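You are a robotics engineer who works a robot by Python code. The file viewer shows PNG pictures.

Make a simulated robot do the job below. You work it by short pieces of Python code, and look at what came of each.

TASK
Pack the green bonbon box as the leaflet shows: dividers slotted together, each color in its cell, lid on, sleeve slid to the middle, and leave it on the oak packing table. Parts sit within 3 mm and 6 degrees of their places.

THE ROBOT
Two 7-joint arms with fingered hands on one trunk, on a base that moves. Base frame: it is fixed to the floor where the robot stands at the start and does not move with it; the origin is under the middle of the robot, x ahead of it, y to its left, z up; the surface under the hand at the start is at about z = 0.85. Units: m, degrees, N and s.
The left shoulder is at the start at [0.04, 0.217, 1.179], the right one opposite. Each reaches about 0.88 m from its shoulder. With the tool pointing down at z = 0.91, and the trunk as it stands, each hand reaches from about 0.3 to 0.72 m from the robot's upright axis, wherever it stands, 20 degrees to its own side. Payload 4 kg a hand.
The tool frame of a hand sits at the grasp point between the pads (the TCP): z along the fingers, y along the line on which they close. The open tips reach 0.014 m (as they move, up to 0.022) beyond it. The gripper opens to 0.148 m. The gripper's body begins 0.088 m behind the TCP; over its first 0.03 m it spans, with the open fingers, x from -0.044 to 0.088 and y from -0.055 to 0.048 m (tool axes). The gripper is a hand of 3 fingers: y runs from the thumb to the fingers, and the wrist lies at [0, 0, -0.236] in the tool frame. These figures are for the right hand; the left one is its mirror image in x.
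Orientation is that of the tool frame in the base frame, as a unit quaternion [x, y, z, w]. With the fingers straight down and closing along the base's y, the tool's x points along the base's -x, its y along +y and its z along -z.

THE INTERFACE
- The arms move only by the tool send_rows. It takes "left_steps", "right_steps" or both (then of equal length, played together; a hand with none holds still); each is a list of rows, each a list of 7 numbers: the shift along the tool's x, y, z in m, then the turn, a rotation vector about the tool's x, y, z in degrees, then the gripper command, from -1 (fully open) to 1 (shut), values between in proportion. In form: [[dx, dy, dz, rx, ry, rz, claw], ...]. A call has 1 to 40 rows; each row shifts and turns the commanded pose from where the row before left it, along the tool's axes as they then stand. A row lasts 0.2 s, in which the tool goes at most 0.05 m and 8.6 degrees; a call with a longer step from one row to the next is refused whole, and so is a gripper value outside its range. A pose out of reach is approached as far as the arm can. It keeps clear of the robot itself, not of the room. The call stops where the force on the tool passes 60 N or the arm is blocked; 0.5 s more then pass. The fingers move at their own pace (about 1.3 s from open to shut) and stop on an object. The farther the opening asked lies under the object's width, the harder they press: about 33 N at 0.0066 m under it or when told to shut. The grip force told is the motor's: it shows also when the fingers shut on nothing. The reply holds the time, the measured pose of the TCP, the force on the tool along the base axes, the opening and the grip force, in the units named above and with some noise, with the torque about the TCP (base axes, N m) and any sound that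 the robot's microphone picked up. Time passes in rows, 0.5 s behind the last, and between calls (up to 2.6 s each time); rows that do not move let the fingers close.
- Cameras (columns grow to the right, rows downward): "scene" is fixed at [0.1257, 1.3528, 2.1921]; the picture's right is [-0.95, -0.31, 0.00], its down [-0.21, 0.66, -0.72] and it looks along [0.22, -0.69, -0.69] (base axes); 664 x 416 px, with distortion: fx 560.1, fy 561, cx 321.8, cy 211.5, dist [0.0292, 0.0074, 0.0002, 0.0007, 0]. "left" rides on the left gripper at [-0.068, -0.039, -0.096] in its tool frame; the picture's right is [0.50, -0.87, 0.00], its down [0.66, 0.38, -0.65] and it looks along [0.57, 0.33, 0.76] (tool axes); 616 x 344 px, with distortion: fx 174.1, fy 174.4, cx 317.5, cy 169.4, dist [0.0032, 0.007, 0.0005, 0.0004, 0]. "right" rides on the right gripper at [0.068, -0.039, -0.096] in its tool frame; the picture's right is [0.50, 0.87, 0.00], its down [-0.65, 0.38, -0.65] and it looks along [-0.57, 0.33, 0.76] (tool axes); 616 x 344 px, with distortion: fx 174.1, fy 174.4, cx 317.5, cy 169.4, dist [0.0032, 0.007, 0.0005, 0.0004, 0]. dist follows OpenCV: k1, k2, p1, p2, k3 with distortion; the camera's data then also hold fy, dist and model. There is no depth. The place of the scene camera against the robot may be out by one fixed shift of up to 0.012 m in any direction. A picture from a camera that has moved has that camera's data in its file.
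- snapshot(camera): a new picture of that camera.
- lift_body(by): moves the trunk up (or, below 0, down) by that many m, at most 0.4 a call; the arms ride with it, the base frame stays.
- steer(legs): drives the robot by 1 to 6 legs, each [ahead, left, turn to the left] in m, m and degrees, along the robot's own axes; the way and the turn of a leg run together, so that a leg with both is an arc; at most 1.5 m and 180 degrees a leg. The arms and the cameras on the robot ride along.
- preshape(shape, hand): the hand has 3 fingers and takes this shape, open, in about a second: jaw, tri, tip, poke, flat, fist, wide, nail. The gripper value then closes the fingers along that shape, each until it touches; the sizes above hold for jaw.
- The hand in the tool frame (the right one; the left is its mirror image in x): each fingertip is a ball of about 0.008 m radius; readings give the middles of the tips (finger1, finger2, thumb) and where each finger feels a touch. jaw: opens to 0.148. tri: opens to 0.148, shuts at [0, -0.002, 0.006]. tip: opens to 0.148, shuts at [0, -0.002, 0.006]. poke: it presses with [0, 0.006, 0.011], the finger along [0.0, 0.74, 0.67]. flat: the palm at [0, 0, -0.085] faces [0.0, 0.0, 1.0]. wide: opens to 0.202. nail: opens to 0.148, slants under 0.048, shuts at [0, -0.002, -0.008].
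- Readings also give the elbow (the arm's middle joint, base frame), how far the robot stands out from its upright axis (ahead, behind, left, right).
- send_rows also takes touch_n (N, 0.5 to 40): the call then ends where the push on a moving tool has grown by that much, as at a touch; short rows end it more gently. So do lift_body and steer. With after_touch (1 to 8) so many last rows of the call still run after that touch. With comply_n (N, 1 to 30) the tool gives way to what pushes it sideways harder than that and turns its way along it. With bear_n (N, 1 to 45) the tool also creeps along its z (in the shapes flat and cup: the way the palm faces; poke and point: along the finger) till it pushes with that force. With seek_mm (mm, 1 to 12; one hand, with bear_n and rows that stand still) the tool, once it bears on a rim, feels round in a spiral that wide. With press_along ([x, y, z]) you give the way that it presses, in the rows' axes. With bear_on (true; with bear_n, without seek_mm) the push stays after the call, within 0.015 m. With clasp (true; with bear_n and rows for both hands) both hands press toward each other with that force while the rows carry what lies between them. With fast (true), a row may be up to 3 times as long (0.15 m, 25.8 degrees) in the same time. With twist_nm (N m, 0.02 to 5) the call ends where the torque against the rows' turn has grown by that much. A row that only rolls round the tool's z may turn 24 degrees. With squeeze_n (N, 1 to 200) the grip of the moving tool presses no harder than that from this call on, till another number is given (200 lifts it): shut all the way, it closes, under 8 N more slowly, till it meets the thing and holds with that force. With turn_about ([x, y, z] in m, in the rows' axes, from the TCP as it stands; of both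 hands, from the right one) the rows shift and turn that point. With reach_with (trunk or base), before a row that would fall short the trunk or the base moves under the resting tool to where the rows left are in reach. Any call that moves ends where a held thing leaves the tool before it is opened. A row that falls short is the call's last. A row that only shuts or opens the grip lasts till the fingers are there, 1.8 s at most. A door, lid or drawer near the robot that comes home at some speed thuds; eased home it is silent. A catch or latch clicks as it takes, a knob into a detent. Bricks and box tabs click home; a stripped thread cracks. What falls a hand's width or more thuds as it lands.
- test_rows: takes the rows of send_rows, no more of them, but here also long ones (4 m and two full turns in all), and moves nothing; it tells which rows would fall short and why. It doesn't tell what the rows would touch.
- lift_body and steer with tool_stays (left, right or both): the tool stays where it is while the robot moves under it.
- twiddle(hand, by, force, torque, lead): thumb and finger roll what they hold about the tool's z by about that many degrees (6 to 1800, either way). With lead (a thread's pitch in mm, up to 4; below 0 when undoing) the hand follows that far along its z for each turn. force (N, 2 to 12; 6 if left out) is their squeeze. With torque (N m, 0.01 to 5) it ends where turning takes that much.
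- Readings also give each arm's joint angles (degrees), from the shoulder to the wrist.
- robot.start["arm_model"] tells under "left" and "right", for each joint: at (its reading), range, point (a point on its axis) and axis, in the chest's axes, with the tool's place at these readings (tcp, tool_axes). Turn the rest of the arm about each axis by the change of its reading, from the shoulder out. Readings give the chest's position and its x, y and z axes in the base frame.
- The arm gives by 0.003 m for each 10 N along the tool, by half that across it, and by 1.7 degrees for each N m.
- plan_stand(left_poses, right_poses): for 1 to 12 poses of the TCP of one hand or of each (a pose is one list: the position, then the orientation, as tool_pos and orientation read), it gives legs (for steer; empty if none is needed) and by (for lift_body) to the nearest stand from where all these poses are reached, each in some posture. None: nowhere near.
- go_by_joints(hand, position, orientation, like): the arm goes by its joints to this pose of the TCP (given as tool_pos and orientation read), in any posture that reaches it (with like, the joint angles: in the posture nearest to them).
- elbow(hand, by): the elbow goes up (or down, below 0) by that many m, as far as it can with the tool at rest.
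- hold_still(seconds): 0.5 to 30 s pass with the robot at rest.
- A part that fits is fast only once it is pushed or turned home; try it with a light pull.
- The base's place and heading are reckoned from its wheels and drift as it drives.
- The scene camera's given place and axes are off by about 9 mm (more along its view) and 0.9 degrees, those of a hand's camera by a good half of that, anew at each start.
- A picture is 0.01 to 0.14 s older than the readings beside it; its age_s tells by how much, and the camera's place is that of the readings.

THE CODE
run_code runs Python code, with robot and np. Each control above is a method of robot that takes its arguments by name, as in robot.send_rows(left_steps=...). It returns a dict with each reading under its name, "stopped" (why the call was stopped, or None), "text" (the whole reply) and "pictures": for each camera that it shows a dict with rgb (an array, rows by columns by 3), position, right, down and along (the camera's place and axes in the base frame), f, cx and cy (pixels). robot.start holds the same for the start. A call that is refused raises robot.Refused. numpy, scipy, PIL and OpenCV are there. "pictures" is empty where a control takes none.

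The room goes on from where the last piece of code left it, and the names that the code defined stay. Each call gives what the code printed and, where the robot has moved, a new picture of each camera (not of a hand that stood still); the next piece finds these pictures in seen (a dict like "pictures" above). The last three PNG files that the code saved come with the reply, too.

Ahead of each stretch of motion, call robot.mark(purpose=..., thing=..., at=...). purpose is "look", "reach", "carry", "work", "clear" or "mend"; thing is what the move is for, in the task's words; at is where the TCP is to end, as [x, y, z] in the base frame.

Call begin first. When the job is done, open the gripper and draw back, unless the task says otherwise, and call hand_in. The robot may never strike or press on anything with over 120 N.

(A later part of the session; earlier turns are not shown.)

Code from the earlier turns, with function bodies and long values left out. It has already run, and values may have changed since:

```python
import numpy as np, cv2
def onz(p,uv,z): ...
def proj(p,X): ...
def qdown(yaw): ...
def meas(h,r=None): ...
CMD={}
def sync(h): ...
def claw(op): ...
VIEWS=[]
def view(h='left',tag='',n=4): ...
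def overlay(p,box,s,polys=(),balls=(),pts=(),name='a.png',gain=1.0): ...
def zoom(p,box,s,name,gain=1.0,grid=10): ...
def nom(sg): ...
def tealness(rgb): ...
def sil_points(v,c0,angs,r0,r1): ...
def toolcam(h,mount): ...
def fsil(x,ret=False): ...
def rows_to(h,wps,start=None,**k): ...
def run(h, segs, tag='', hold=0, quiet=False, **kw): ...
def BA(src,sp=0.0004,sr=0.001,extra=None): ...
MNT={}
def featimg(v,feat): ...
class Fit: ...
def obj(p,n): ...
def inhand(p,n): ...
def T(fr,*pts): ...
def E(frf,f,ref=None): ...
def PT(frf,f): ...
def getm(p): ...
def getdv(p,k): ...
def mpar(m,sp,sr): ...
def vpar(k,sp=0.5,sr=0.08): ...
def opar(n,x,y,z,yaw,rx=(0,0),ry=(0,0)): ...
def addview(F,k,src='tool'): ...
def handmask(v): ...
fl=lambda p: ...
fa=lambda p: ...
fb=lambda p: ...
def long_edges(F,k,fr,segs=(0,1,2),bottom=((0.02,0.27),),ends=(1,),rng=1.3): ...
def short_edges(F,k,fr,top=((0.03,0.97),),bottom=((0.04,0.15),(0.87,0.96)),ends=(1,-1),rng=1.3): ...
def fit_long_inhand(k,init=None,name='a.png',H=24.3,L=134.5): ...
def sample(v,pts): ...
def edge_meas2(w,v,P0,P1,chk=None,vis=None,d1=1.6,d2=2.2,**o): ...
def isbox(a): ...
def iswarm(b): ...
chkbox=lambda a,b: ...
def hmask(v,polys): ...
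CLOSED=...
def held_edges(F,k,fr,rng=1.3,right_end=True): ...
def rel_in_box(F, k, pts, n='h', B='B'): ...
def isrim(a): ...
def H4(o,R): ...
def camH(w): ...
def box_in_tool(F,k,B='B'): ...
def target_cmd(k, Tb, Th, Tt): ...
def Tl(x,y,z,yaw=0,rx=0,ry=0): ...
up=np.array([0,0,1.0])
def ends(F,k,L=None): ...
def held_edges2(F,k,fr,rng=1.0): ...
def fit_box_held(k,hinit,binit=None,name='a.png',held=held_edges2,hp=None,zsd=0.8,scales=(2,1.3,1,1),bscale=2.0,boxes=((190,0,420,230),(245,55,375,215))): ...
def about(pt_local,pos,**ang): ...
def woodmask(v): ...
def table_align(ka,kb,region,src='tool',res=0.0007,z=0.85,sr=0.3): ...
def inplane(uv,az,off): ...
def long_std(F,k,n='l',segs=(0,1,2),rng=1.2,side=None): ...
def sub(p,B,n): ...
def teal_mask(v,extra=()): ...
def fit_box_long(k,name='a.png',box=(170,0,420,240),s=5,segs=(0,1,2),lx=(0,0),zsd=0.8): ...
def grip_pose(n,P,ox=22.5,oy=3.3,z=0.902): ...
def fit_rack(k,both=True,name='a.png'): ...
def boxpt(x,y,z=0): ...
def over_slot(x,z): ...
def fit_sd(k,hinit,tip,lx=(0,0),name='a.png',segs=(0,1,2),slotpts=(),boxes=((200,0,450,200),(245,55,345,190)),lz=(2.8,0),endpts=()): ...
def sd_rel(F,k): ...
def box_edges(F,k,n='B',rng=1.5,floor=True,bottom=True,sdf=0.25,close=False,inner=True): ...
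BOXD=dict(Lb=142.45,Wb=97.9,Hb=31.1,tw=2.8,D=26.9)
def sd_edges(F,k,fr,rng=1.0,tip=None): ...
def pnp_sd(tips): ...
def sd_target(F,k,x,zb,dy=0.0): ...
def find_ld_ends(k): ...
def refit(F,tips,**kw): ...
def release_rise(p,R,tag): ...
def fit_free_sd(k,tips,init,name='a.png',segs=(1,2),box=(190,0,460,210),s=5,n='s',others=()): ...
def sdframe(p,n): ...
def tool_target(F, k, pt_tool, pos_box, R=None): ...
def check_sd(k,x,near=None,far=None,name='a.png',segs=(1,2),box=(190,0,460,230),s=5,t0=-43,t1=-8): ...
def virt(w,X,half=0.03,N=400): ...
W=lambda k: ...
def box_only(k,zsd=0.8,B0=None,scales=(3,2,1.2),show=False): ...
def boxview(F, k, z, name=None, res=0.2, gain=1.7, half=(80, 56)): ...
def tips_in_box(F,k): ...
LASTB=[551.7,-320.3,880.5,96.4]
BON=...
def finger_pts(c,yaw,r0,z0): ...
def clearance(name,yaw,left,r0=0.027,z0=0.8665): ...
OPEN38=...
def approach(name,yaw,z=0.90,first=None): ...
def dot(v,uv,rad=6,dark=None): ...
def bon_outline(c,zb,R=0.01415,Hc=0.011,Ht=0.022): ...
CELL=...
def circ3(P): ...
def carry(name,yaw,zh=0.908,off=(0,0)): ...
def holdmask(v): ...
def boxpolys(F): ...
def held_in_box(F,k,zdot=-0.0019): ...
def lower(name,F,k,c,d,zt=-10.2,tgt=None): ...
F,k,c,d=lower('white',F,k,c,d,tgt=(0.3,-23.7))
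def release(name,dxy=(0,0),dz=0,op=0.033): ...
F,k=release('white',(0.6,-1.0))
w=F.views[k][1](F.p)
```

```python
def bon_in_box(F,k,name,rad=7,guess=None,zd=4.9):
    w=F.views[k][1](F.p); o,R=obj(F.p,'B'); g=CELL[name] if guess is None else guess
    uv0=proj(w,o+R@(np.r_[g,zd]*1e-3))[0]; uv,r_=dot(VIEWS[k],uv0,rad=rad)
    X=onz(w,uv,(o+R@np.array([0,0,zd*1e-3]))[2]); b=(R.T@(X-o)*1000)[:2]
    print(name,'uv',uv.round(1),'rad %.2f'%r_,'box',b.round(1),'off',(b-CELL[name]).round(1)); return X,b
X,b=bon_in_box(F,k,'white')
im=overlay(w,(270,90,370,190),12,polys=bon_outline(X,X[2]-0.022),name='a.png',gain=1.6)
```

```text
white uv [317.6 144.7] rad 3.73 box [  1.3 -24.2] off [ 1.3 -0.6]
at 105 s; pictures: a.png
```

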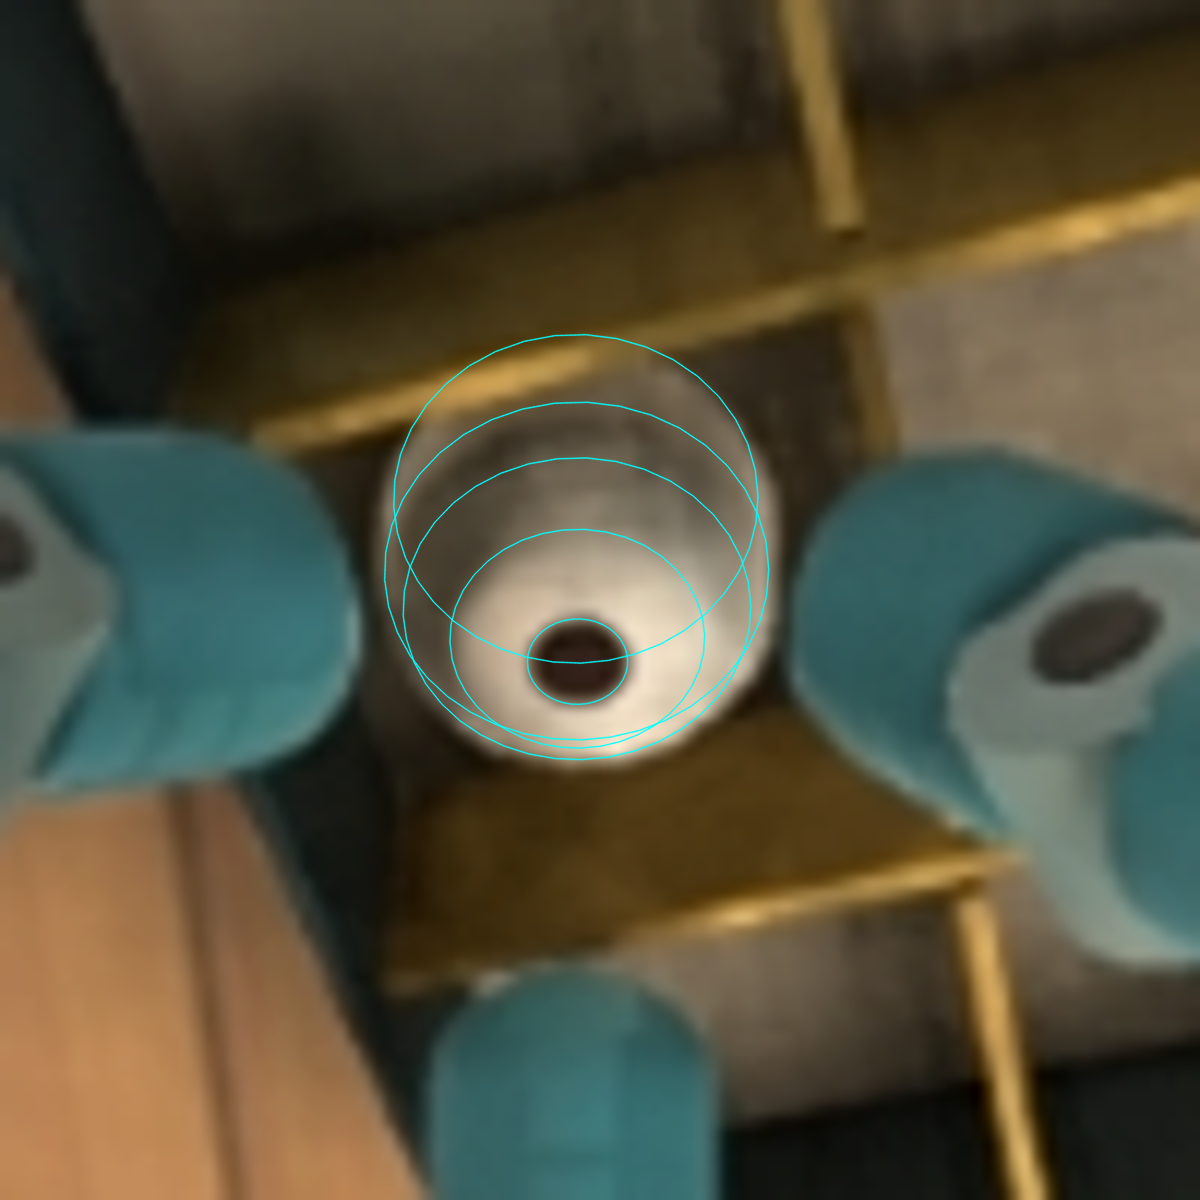

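```python
BON['yellow']=np.array([0.7752,-0.2085]) if isinstance(BON['yellow'],np.ndarray) else (0.7752,-0.2085)
p,R=CMD['left']
k=approach('yellow',-60,z=0.897,first=p+0.014*up)
def locate(name,k,rad=7,show=True):
    w=W(k); v=VIEWS[k]; uv,r_=dot(v,proj(w,np.r_[BON[name],0.875])[0],rad=rad); X=onz(w,uv,0.875)
    p,R=v['tool']; tips=p+R.apply(v['tips']); cc=p+R.apply([0.0002,-0.0005,0.006])
    print(name,'uv',uv.round(1),'rad %.2f'%r_,'at',X.round(4),'shift mm',((X-cc)[:2]*1000).round(1))
    if show: overlay(w,(160,20,480,240),5,polys=bon_outline(X,0.853),balls=[(t,0.008) for t in tips],name='a.png',gain=1.3)
    return X,(X-cc)[:2]
X,sh=locate('yellow',k)
```

```text
above yellow rows 11 stopped None pos [ 0.7732 -0.2059  0.8968] yaw -60.16 err mm [-2.   2.6 -0.2] eang [-0.2   0.11 -0.16]
   F [0.5, 0.3, 0.5] M [0.01, 0.01, 0.01] open 0.0374 grip 0.1 J [92.1, 28.8, -103.6, 65.1, -111.5, 94.6, -119.4]
   tips [[-0.0242, 0.013, 0.0063], [0.0234, 0.0129, 0.0059], [-0.0004, -0.0267, 0.0056]]
yellow uv [316.4 142.2] rad 3.73 at [ 0.7742 -0.2089  0.875 ] shift mm [ 1.6 -2.9]
at 108 s; pictures: scene, left, a.png
```

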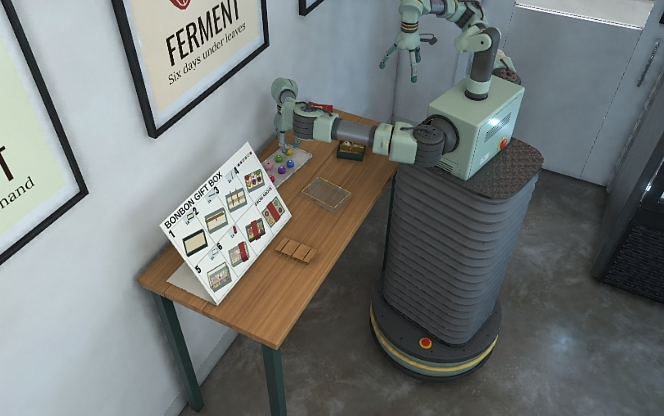

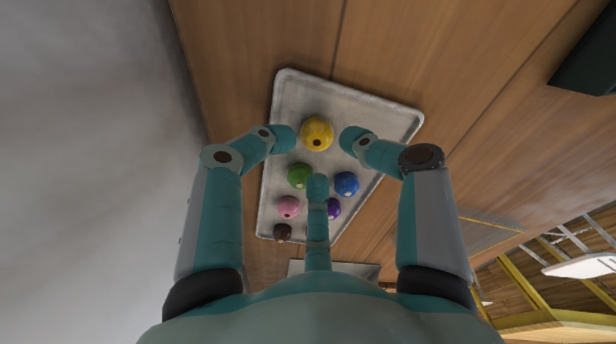

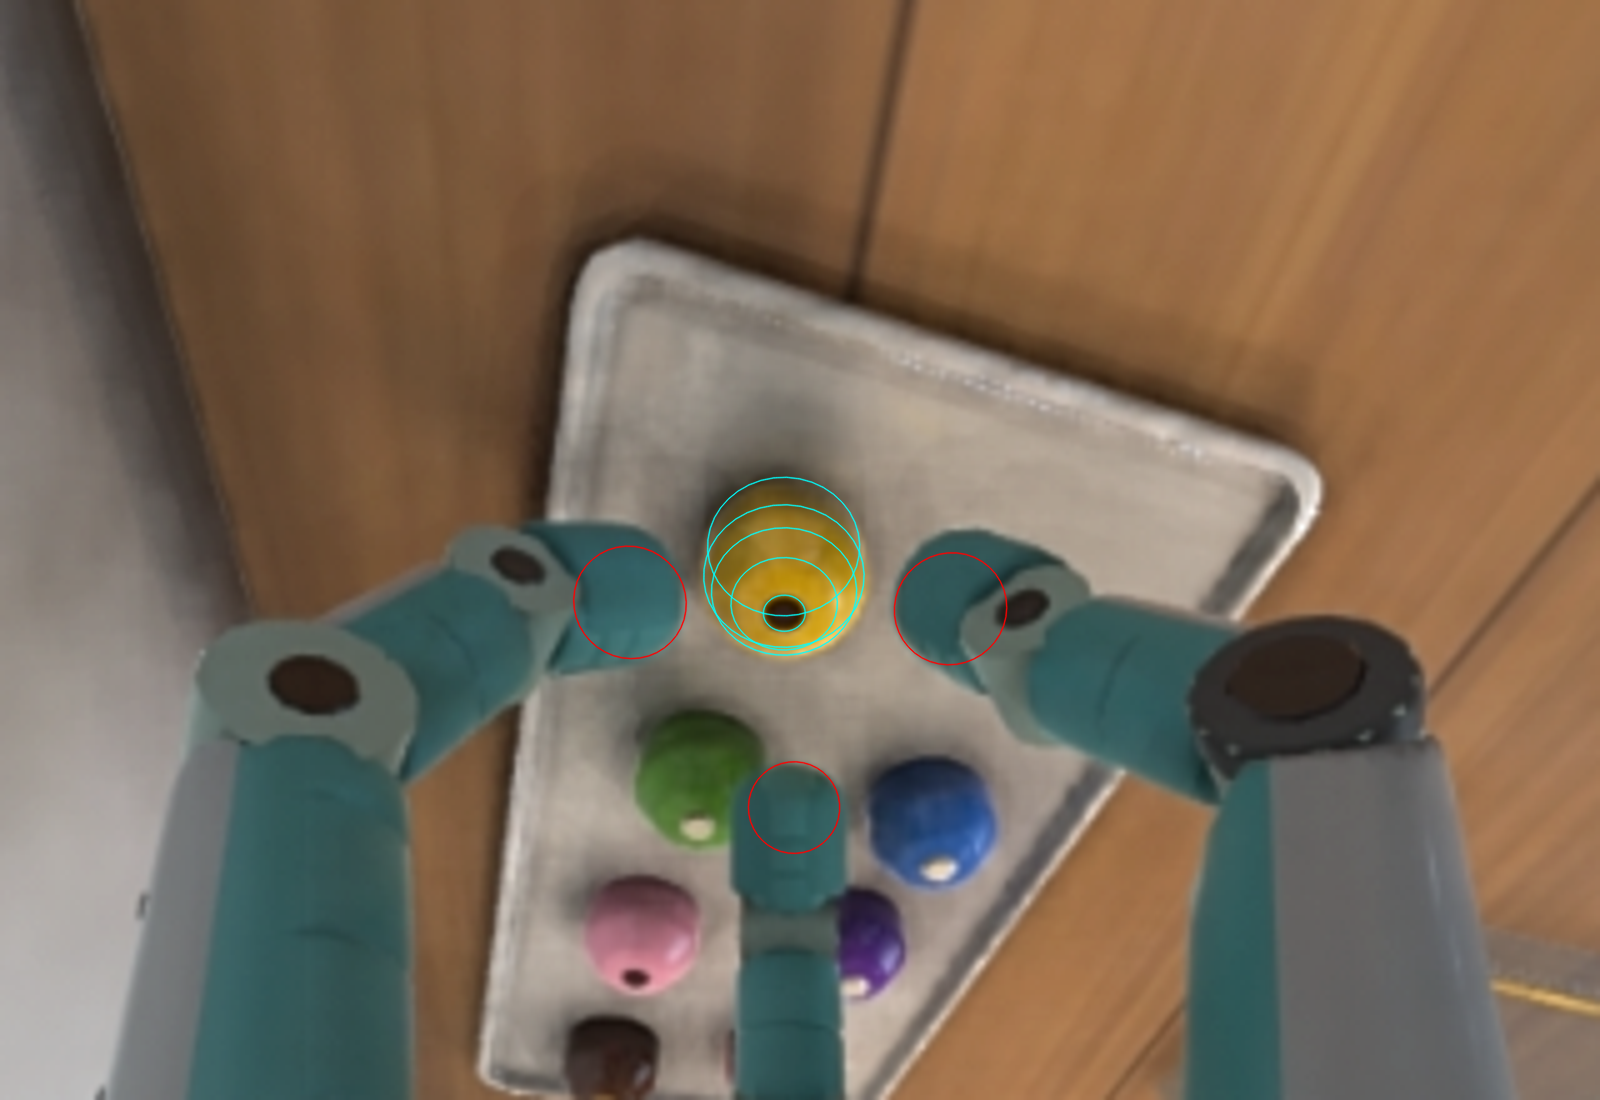

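```python
def grab(name,X,sh,z=0.8732):
    p,R=CMD['left']; pm,Rm=meas('left'); e=(p-pm)[:2]
    q=np.r_[pm[:2]+sh+0.5*e,z]; print('aim',q.round(4))
    m=q.copy(); m[2]=p[2]-0.009
    r=run('left',[([(m,R,None)],dict(n=1)),([(q+0.004*up,R,None)],dict(n=1)),([(q,R,None)],dict(n=1)),([(q,R,None)],dict(n=1)),([(None,None,1.0)],dict(n=1))],'grab '+name,hold=1,squeeze_n=4)
    T_=r.get('left_touch'); ok=T_ is not None and len(T_)==3 and all(t is not None for t in T_) and 0.022<r['left_opening']<0.028
    v=view('left','hold '+name,3); print('ok',ok); return ok
def hover(name,yaw,**kw):
    k=carry(name,yaw,**kw); VIEWS[k]['mask']=holdmask(VIEWS[k]); F=box_only(k,show=True); print(tips_in_box(F,k)); c,d=held_in_box(F,k)
    overlay(F.views[k][1](F.p),(120,0,520,260),4,polys=boxpolys(F),name='a.png',gain=1.6); return F,k,c,d
if grab('yellow',X,sh): F,k,c,d=hover('yellow',-8.6)
```

```text
aim [ 0.7758 -0.2101  0.8732]
grab yellow rows 6 stopped None pos [ 0.776  -0.2102  0.873 ] yaw -60.16 err mm [ 0.2 -0.1 -0.2] eang [-0.14  0.21 -0.16]
   F [-0.3, 0.0, -0.4] M [-0.01, 0.01, 0.0] open 0.0254 grip 3.8 J [89.5, 27.6, -103.5, 62.9, -111.6, 92.3, -119.1]
   tips [[-0.0171, 0.0087, 0.0061], [0.0183, 0.0099, 0.006], [0.0, -0.02, 0.0056]]
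   extra left_mean force [-0.13, -0.16, 0.36]
   extra left_touch [[-0.0117, 0.0061, 0.0066], [0.0129, 0.0067, 0.007], [-0.0005, -0.0154, 0.0076]]
   extra right_mean force [-0.07, -0.03, -0.03]
ok True
carry yellow rows 13 stopped stopped in row 13 (left hand): the held thing left the tool; the commanded pose is now the measured one pos [ 0.5227 -0.2769  0.9075] yaw -8.72 err mm [-1.3  0.2 -0.5] eang [-0.11  0.12 -0.12]
   F [0.0, 0.7, -0.1] M [0.03, -0.01, 0.02] open 0.0114 grip 0.0 J [85.4, 25.2, -91.5, 114.7, -129.6, 107.1, -19.3]
   tips [[-0.0106, 0.0057, 0.0059], [0.0121, 0.0066, 0.006], [0.0005, -0.0142, 0.0059]]
   extra stopped in row 13 (left hand) the held thing left the tool; the commanded pose is now the measured one
cost 5.0 Bx=551.30(0.34)  By=-320.56(0.69)  Bz=879.88(0.13)  Byaw=96.18(0.08)
[[-49.   12.  -21.5]
 [-55.7  33.7 -21.5]
 [-32.6  27.9 -21.6]]
circumcentre tool [ 1.  -0.9] dot tool [-0.3 -1.9 -1.9] uv [319.95 161.41] rad 6.62 | box: cc [-45.6  25.  -21.5] dot [-44.3  23.9 -29.4]
at 115 s; pictures: scene, left, a.png
```

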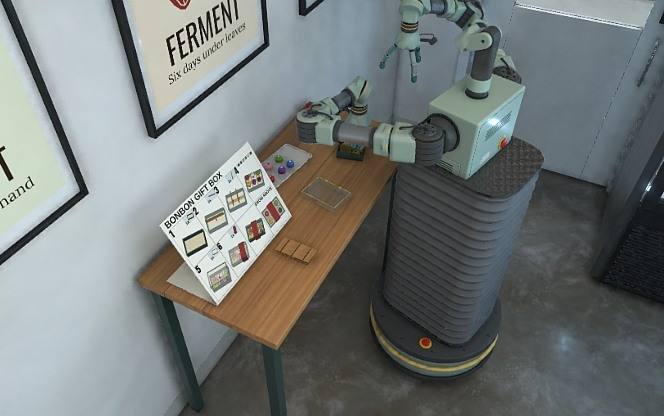

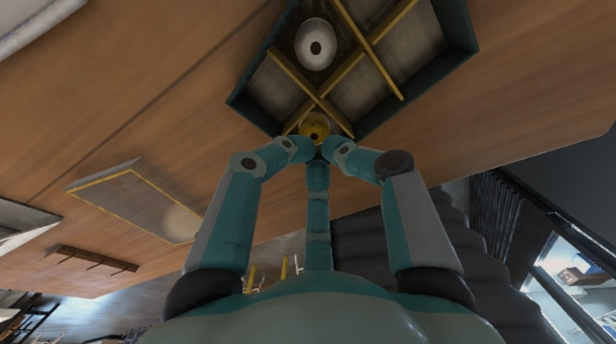

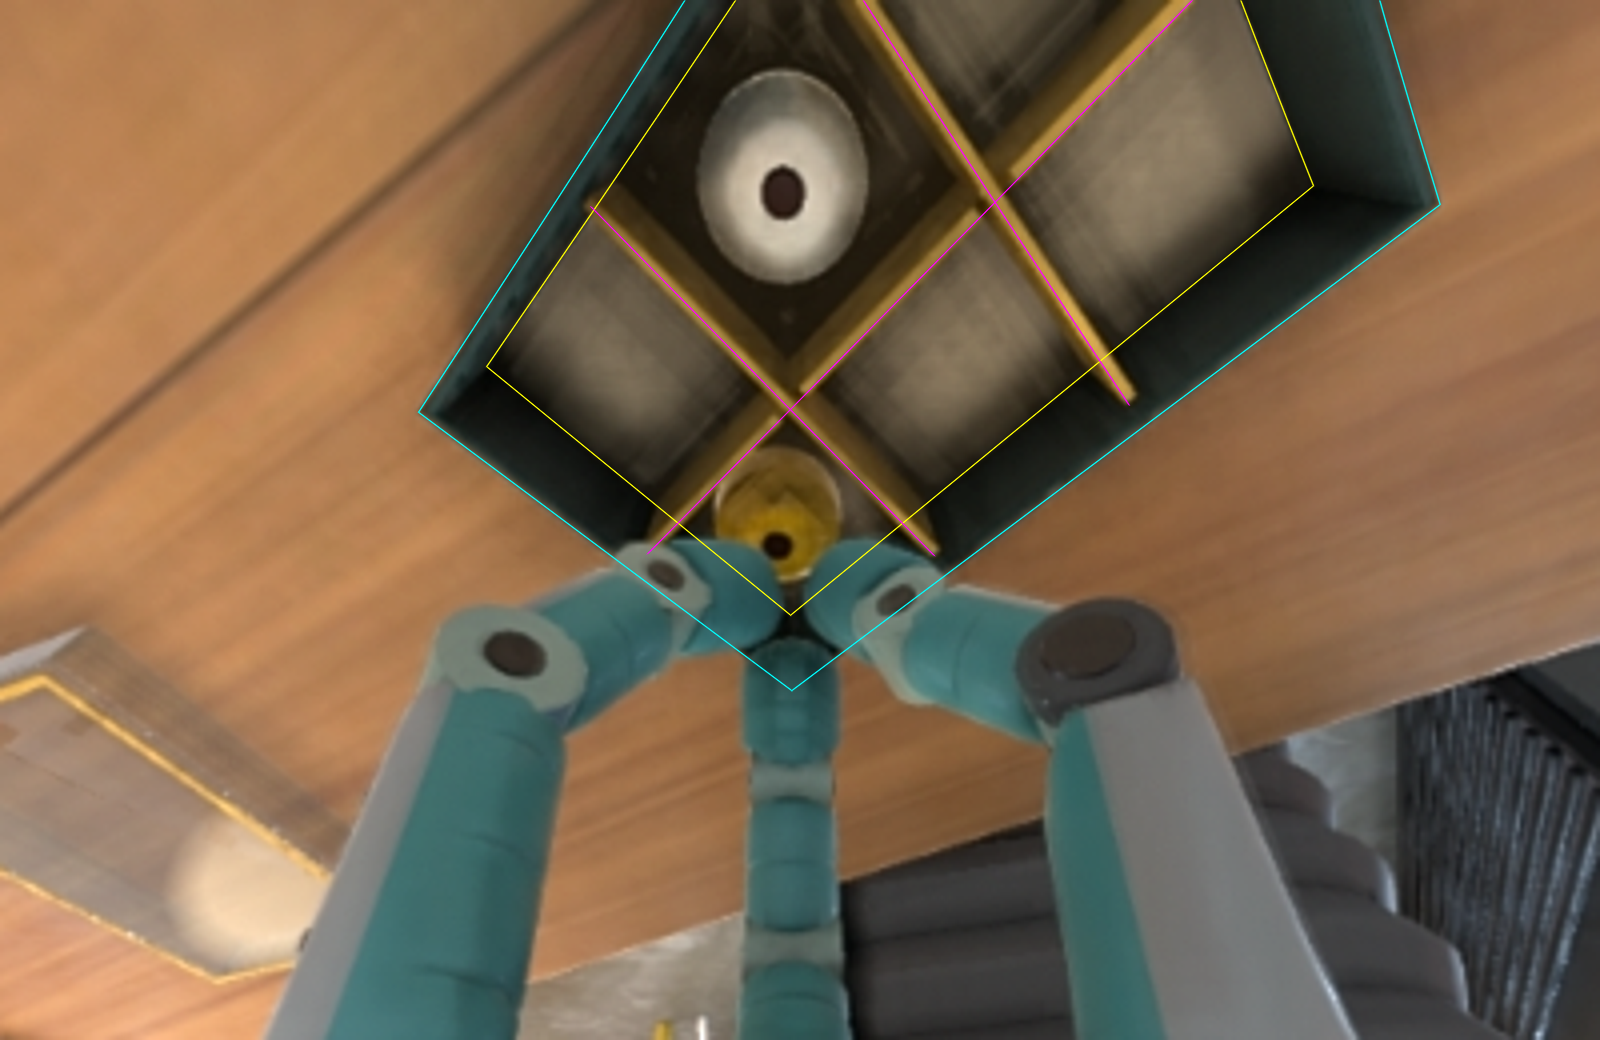

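```python
VIEWS[k]['mask']=holdmask(VIEWS[k])
w=F.views[k][1](F.p); o,Rb=obj(F.p,'B')
uv,r_=dot(VIEWS[k],(314,136),rad=6); X=onz(w,uv,(o+Rb@np.array([0,0,4.9e-3]))[2]); print(uv,r_,(Rb.T@(X-o)*1000).round(1))
Xw,b=bon_in_box(F,k,'white',rad=10)
im=overlay(w,(270,90,370,190),12,polys=bon_outline(X,X[2]-0.022)+boxpolys(F),name='a.png',gain=2.0)
im=overlay(w,(260,0,380,100),11,polys=bon_outline(Xw,Xw[2]-0.022)+boxpolys(F),name='b.png',gain=1.5)
w2=W(k-1); p2,R2=VIEWS[k-1]['tool']; 
zoom(VIEWS[k-1],(260,110,380,200),11,'c.png',1.5)
```

```text
[313.86117522 136.08017887] 3.649736591024198 [-46.5  19.6   4.9]
white uv [315.3  47.8] rad 6.11 box [ -0.2 -24.5] off [-0.2 -0.9]
at 115 s; pictures: a.png, b.png, c.png
```

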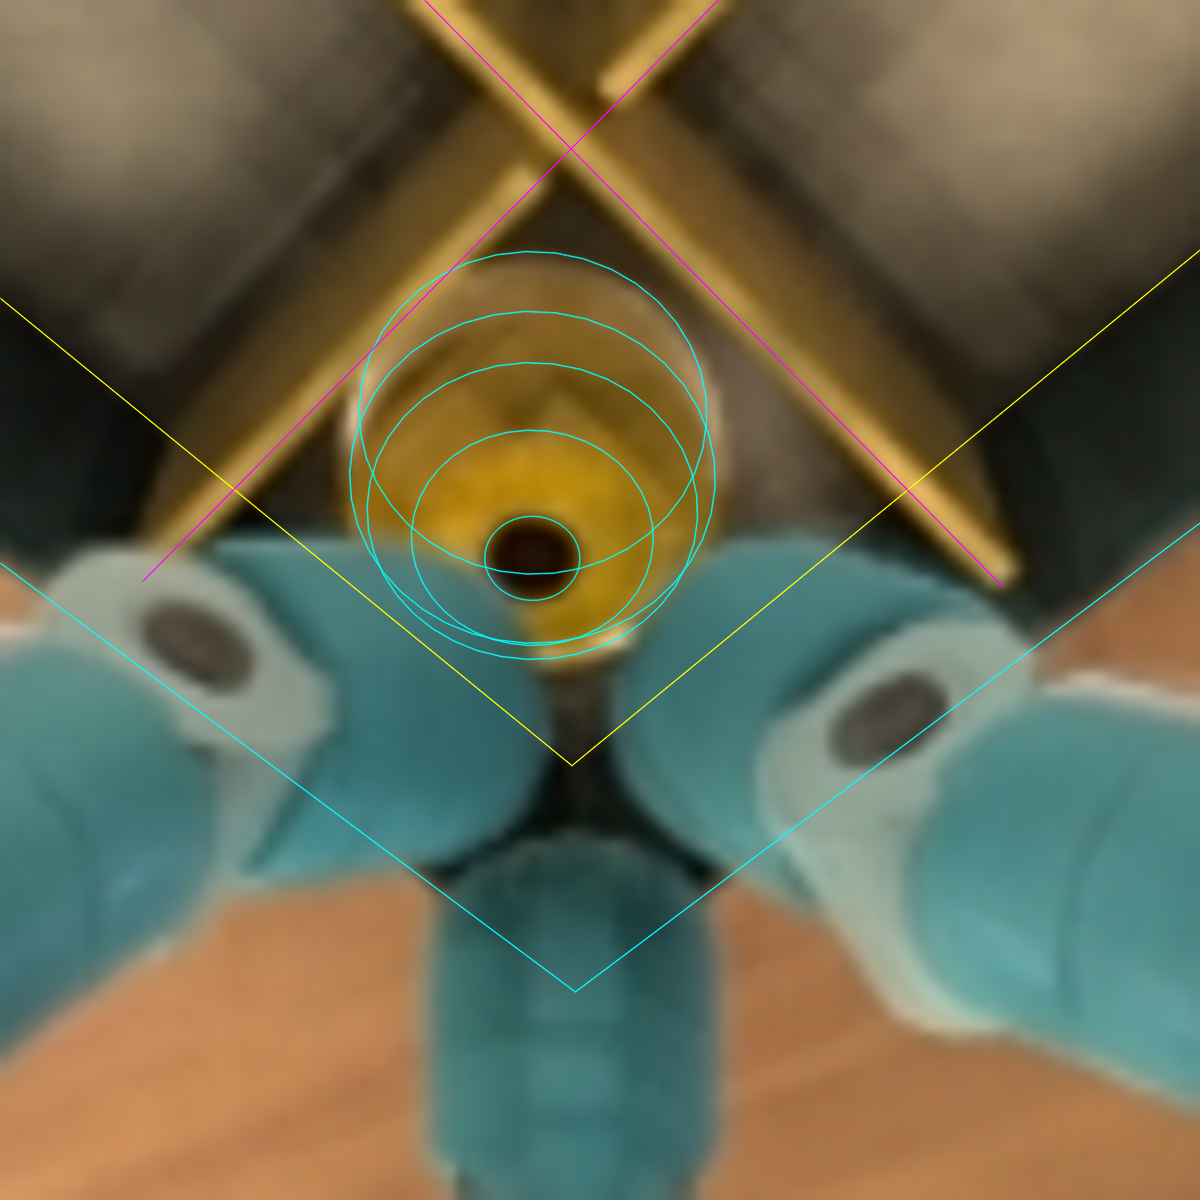

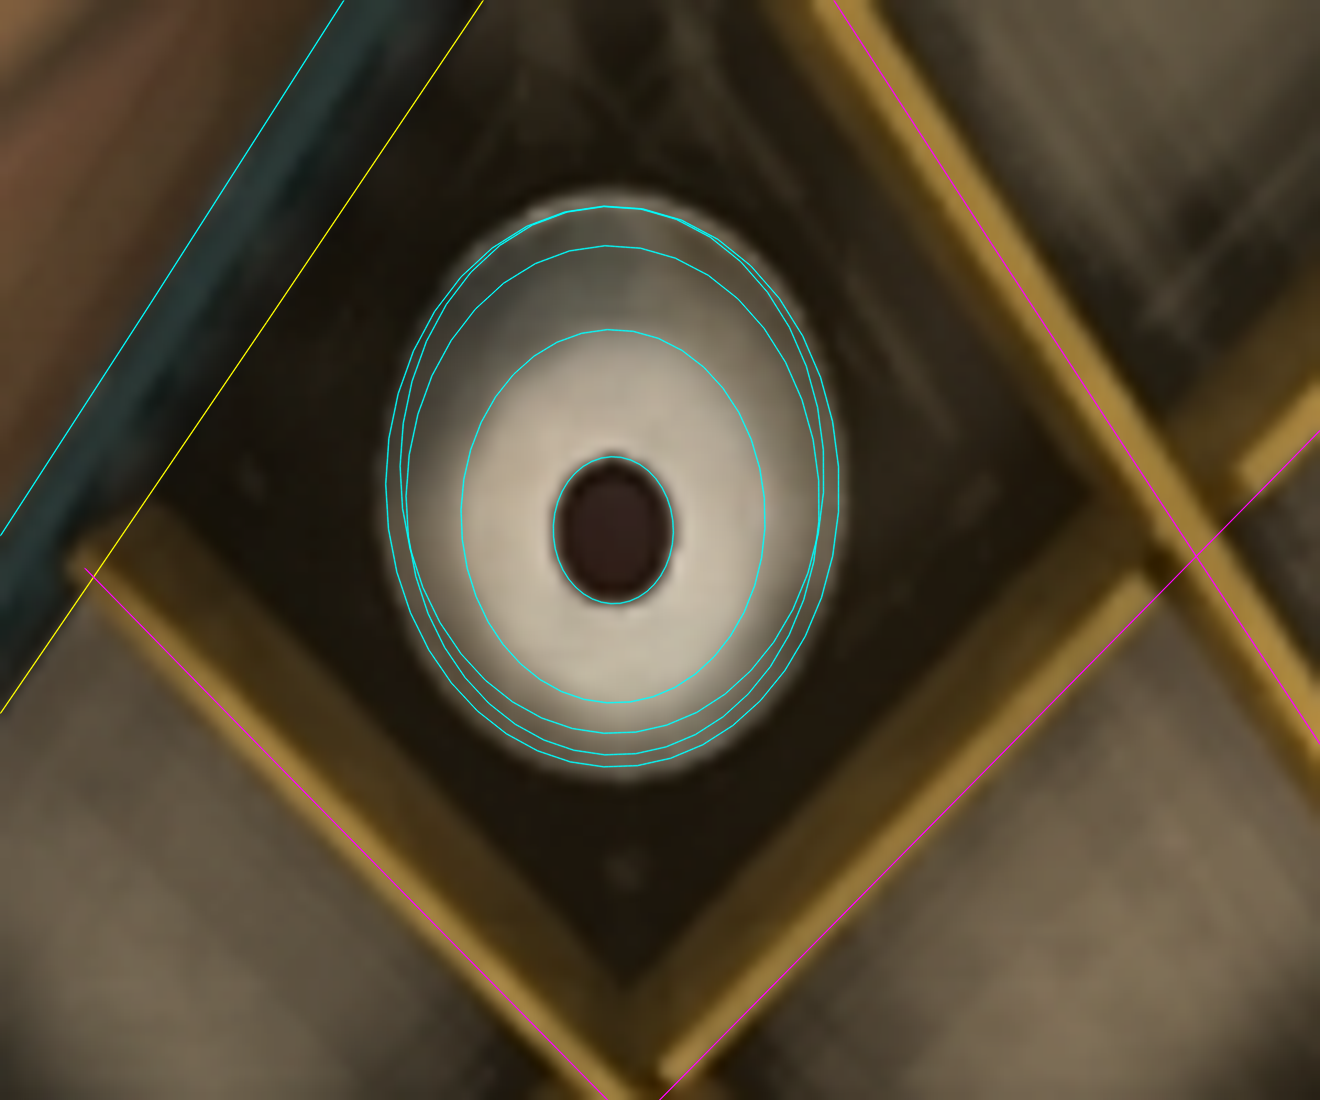

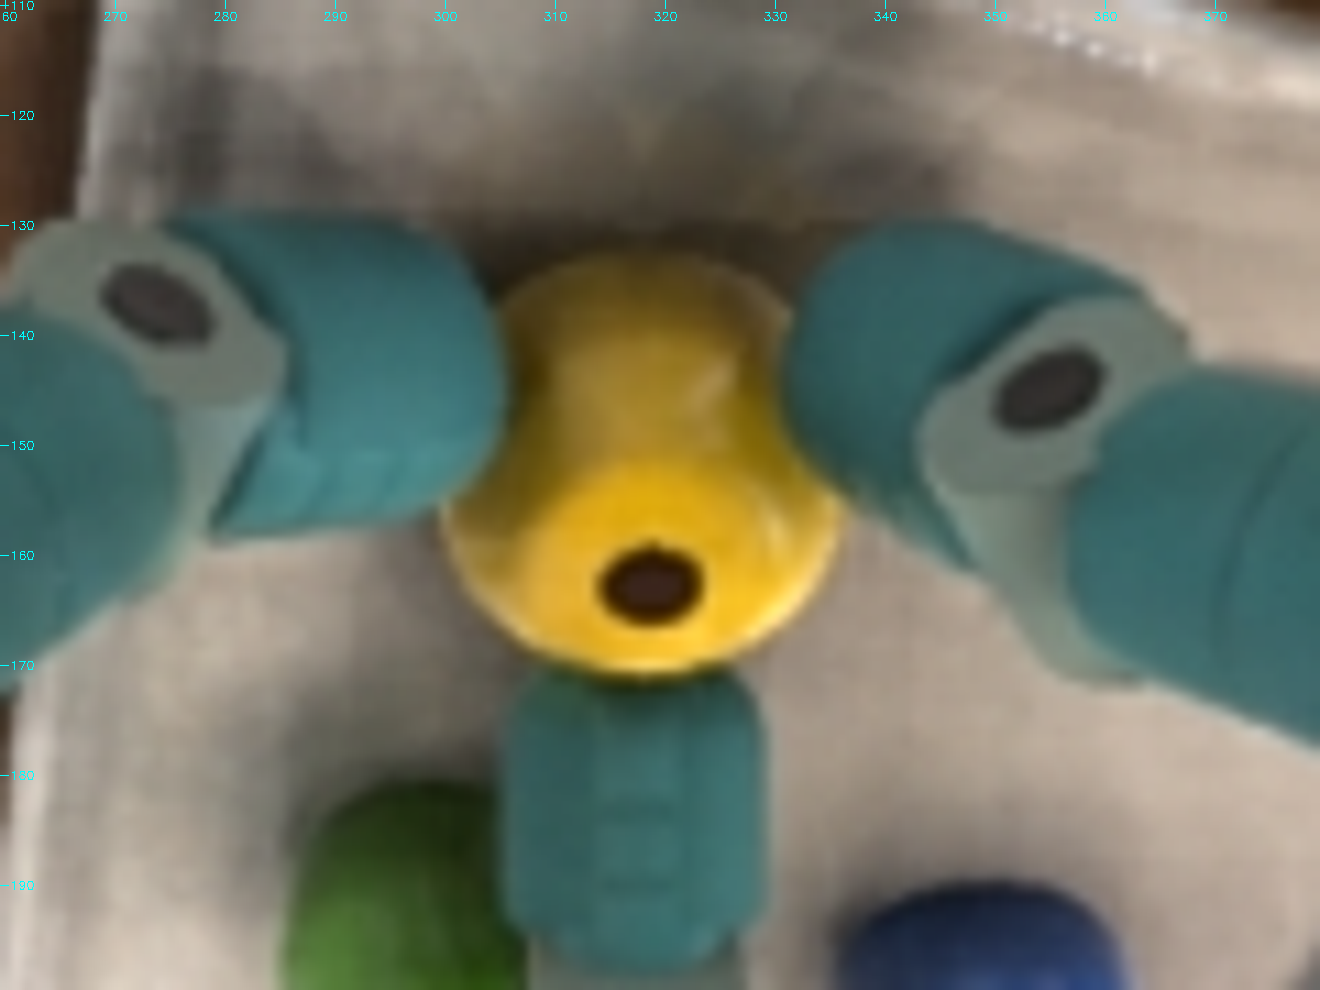

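```python
q=tool_target(F,k,(0.3,-0.3,6.0),(-46.5,19.8,-7.0)); p,R=CMD['left']; print(((q-p)*1000).round(1))
robot.mark(purpose='mend',thing='yellow bonbon',at=[float(x) for x in tool_target(F,k,(0.3,-0.3,6.0),(-46.2,23.4,-2.5))])
m=q.copy(); m[2]=p[2]-0.007
r=run('left',[([(m,R,None)],dict(n=1)),([(q+0.002*up,R,None)],dict(n=1)),([(q,R,None)],dict(n=1))],'over yellow',hold=1)
v=view('left','over yellow',6); v['mask']=holdmask(v)|hmask(v,CLOSED); k=len(VIEWS)-1
F=box_only(k,show=True); print(tips_in_box(F,k),tips_in_box(F,k).mean(0))
w=F.views[k][1](F.p); o,Rb=obj(F.p,'B'); Xy=o+Rb@np.array([-46.5,19.6,4.9])*1e-3
Xw,b=bon_in_box(F,k,'white',rad=10)
im=overlay(w,(250,80,390,200),10,polys=bon_outline(Xy,Xy[2]-0.022,R=0.0148)+boxpolys(F),name='a.png',gain=2.0)
```

```text
[  4.2   1.  -14.5]
over yellow rows 4 stopped stopped in row 1 (left hand): the held thing left the tool; the commanded pose is now the measured one pos [ 0.5232 -0.2768  0.9072] yaw -8.60 err mm [-3.7 -0.9 14.2] eang [0.   0.   0.11]
   F [-0.3, 0.2, -0.4] M [-0.02, 0.02, -0.02] open 0.0001 grip 3.9 J [85.4, 25.3, -91.6, 114.6, -129.6, 107.1, -19.4]
   tips [[-0.0055, 0.0039, 0.0069], [0.0067, 0.0038, 0.0059], [0.0002, -0.0063, 0.0069]]
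   extra stopped in row 1 (left hand) the held thing left the tool; the commanded pose is now the measured one
cost 6.0 Bx=551.25(0.34)  By=-320.66(0.73)  Bz=879.98(0.13)  Byaw=96.26(0.08)
[[-48.7  16.8 -20.1]
 [-51.7  28.6 -21.2]
 [-40.3  24.9 -20.2]] [-46.9         23.43333333 -20.5       ]
white uv [316.1  48.6] rad 6.14 box [ -0.3 -24.6] off [-0.3 -1. ]
at 116 s; pictures: scene, left, a.png
```

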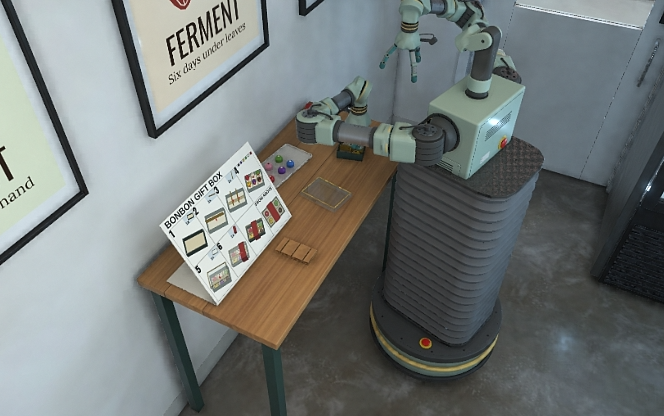

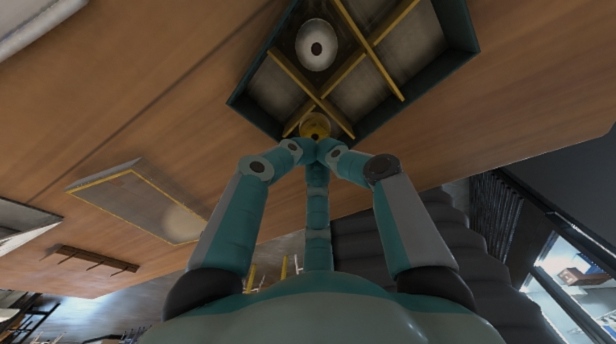

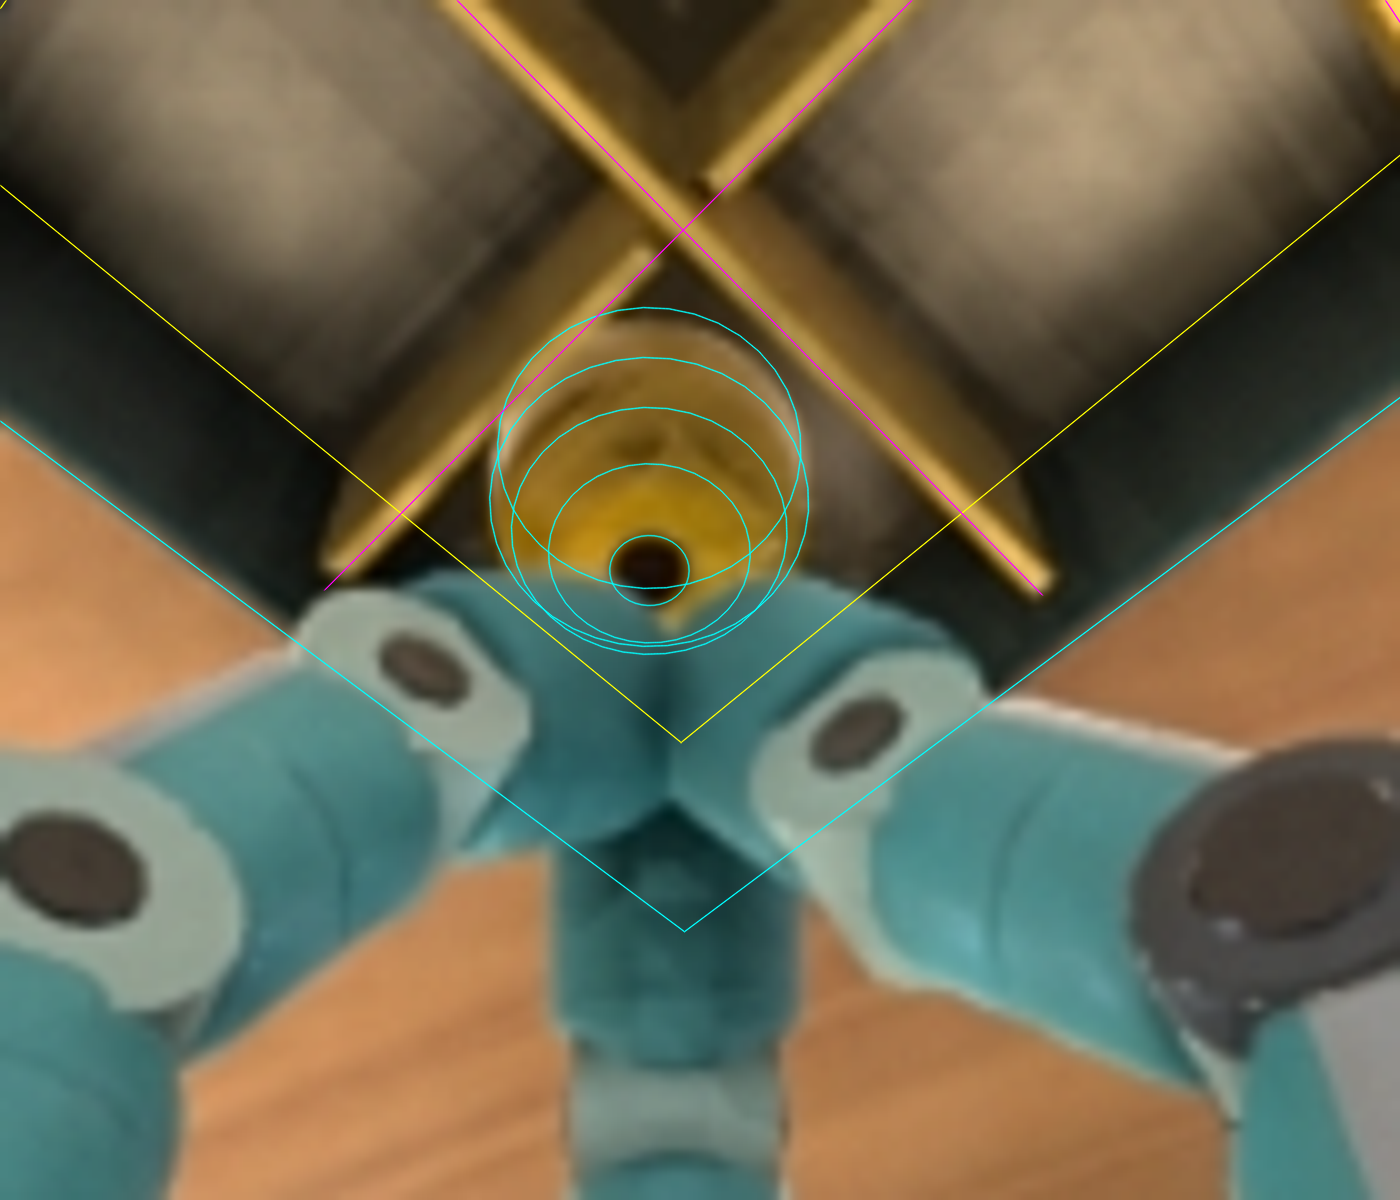

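```python
q=tool_target(F,k,(0.2,0.2,6.5),(-46.5,19.8,-7.0)); p,R=CMD['left']; print(((q-p)*1000).round(1))
m=q.copy(); m[2]=p[2]-0.007
r=run('left',[([(m,R,None)],dict(n=1)),([(q+0.002*up,R,None)],dict(n=1)),([(q,R,None)],dict(n=1))],'over yellow',hold=1)
v=view('left','over yellow',6); v['mask']=holdmask(v)|hmask(v,CLOSED); k=len(VIEWS)-1
F=box_only(k,show=True); print(tips_in_box(F,k),tips_in_box(F,k).mean(0))
w=F.views[k][1](F.p); o,Rb=obj(F.p,'B'); Xy=o+Rb@np.array([-46.5,19.6,4.9])*1e-3
Xw,b=bon_in_box(F,k,'white',rad=10)
im=overlay(w,(250,80,390,200),10,polys=bon_outline(Xy,Xy[2]-0.022,R=0.0148)+boxpolys(F),name='a.png',gain=2.0)
```

```text
[  3.5   0.3 -13.6]
over yellow rows 4 stopped None pos [ 0.5263 -0.2761  0.8941] yaw -8.60 err mm [-0.4  0.4  0.5] eang [0. 0. 0.]
   F [0.3, -0.8, 0.3] M [0.02, 0.01, 0.0] open 0.0001 grip 3.8 J [84.2, 25.5, -92.4, 114.1, -130.5, 105.9, -19.5]
   tips [[-0.0055, 0.0039, 0.0069], [0.0067, 0.0038, 0.0059], [0.0002, -0.0063, 0.0069]]
cost 5.7 Bx=551.87(0.32)  By=-321.28(0.61)  Bz=879.48(0.14)  Byaw=96.28(0.09)
[[-49.8  14.1  -7.5]
 [-52.8  26.   -8.6]
 [-41.4  22.3  -7.6]] [-48.   20.8  -7.9]
white uv [320.6  53.5] rad 6.60 box [ -0.2 -24.7] off [-0.2 -1.1]
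at 117 s; pictures: scene, left, a.png
```

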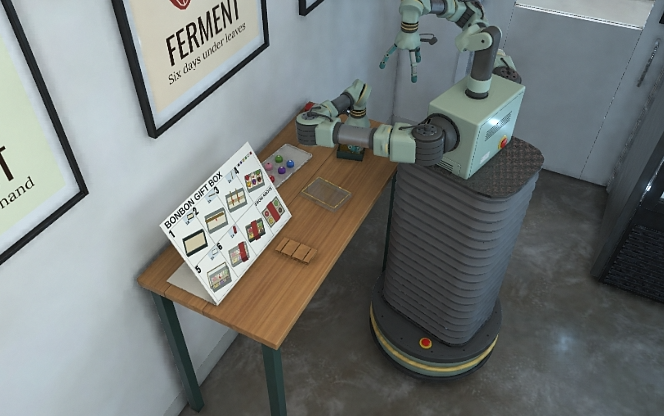

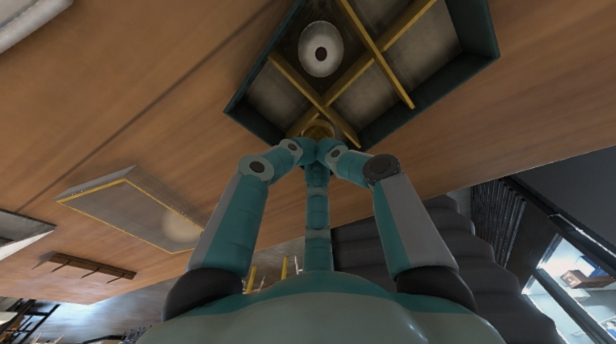

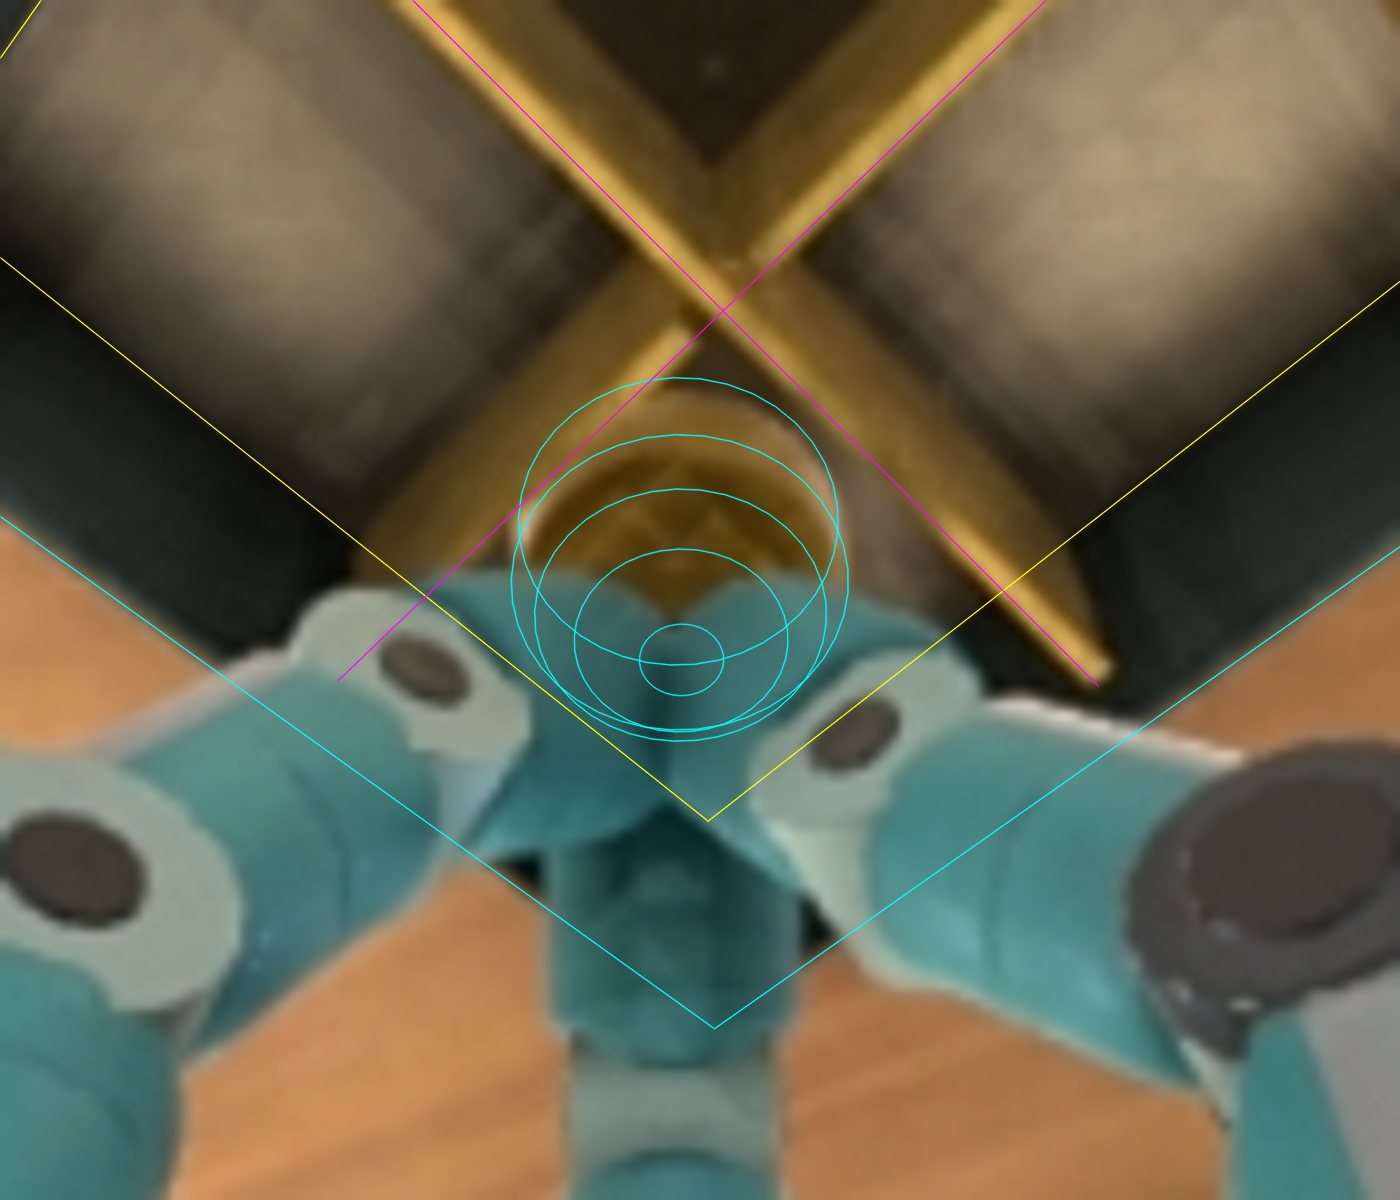

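```python
p,R=CMD['left']; Rbx=qdown(LASTB[3])
q1=p+Rbx.apply([0.0009,-0.0006,0.002]); q2=q1-0.0056*up
r=run('left',[([(q1,R,None)],dict(n=1)),([(q2,R,None)],dict(n=8,ease=False))],'touch yellow',touch_n=1.3)
print(r['text'][:600])
v=view('left','touch yellow',6); v['mask']=holdmask(v)|hmask(v,CLOSED); k=len(VIEWS)-1
F=box_only(k,show=True); print(tips_in_box(F,k),tips_in_box(F,k).mean(0))
w=F.views[k][1](F.p); o,Rb=obj(F.p,'B'); Xy=o+Rb@np.array([-46.5,19.6,4.9])*1e-3
Xw,b=bon_in_box(F,k,'white',rad=10)
im=overlay(w,(250,80,390,200),10,polys=bon_outline(Xy,Xy[2]-0.022,R=0.0148)[:1]+boxpolys(F),name='a.png',gain=2.0)
```

```text
touch yellow rows 9 stopped stopped in row 8 (left hand): the force on the tool changed by as much as was asked; the commanded pose now lies on the row's line, as far along as the tool got pos [ 0.5286 -0.2773  0.8892] yaw -8.60 err mm [ 1.2 -0.   3.2] eang [0. 0. 0.]
   F [-0.3, -0.4, 1.3] M [0.01, 0.05, 0.03] open 0.0001 grip 4.0 J [83.7, 25.3, -92.8, 113.3, -130.9, 105.3, -19.9]
   tips [[-0.0055, 0.0039, 0.0069], [0.0067, 0.0038, 0.0059], [0.0002, -0.0063, 0.0069]]
   extra stopped in row 8 (left hand) the force on the tool changed by as much as was asked; the commanded pose now lies on the row's line, as far along as the tool got
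t: 118.8
left_tool_pos: [0.5286, -0.2773, 0.8892]
left_orientation: [0.075, 0.997, -0.001, -0.001]
left_wrist_force: [-0.3, -0.4, 1.3]
left_moment: [0.01, 0.05, 0.03]
left_opening: 0.0001
left_gripper_force: 4.0
left_shape: jaw
left_fingertips: [[-0.0055, 0.0039, 0.0069], [0.0067, 0.0038, 0.0059], [0.0002, -0.0063, 0.0069]]
left_joint angles: [83.7, 25.3, -92.8, 113.3, -130.9, 105.3, -19.9]
left_elbow: [0.5999, -0.0074, 1.1473]
right_tool_pos: [0.4163, -0.504, 1.1228]
right_orientation: [0.206, 0.978, 0.001, -0.001]
right_wrist_force: [0.4, -0.2, 0.7]
right_moment: [0.02, -0.02, 0.0]
right_ope
cost 8.2 Bx=551.90(0.28)  By=-320.95(0.56)  Bz=880.54(0.14)  Byaw=96.23(0.09)
[[-48.   12.2  -1.6]
 [-51.   24.   -2.6]
 [-39.6  20.3  -1.7]] [-46.2         18.83333333  -1.96666667]
white uv [320.9  60.4] rad 6.75 box [ -0.2 -24.8] off [-0.2 -1.2]
at 119 s; pictures: scene, left, a.png
```

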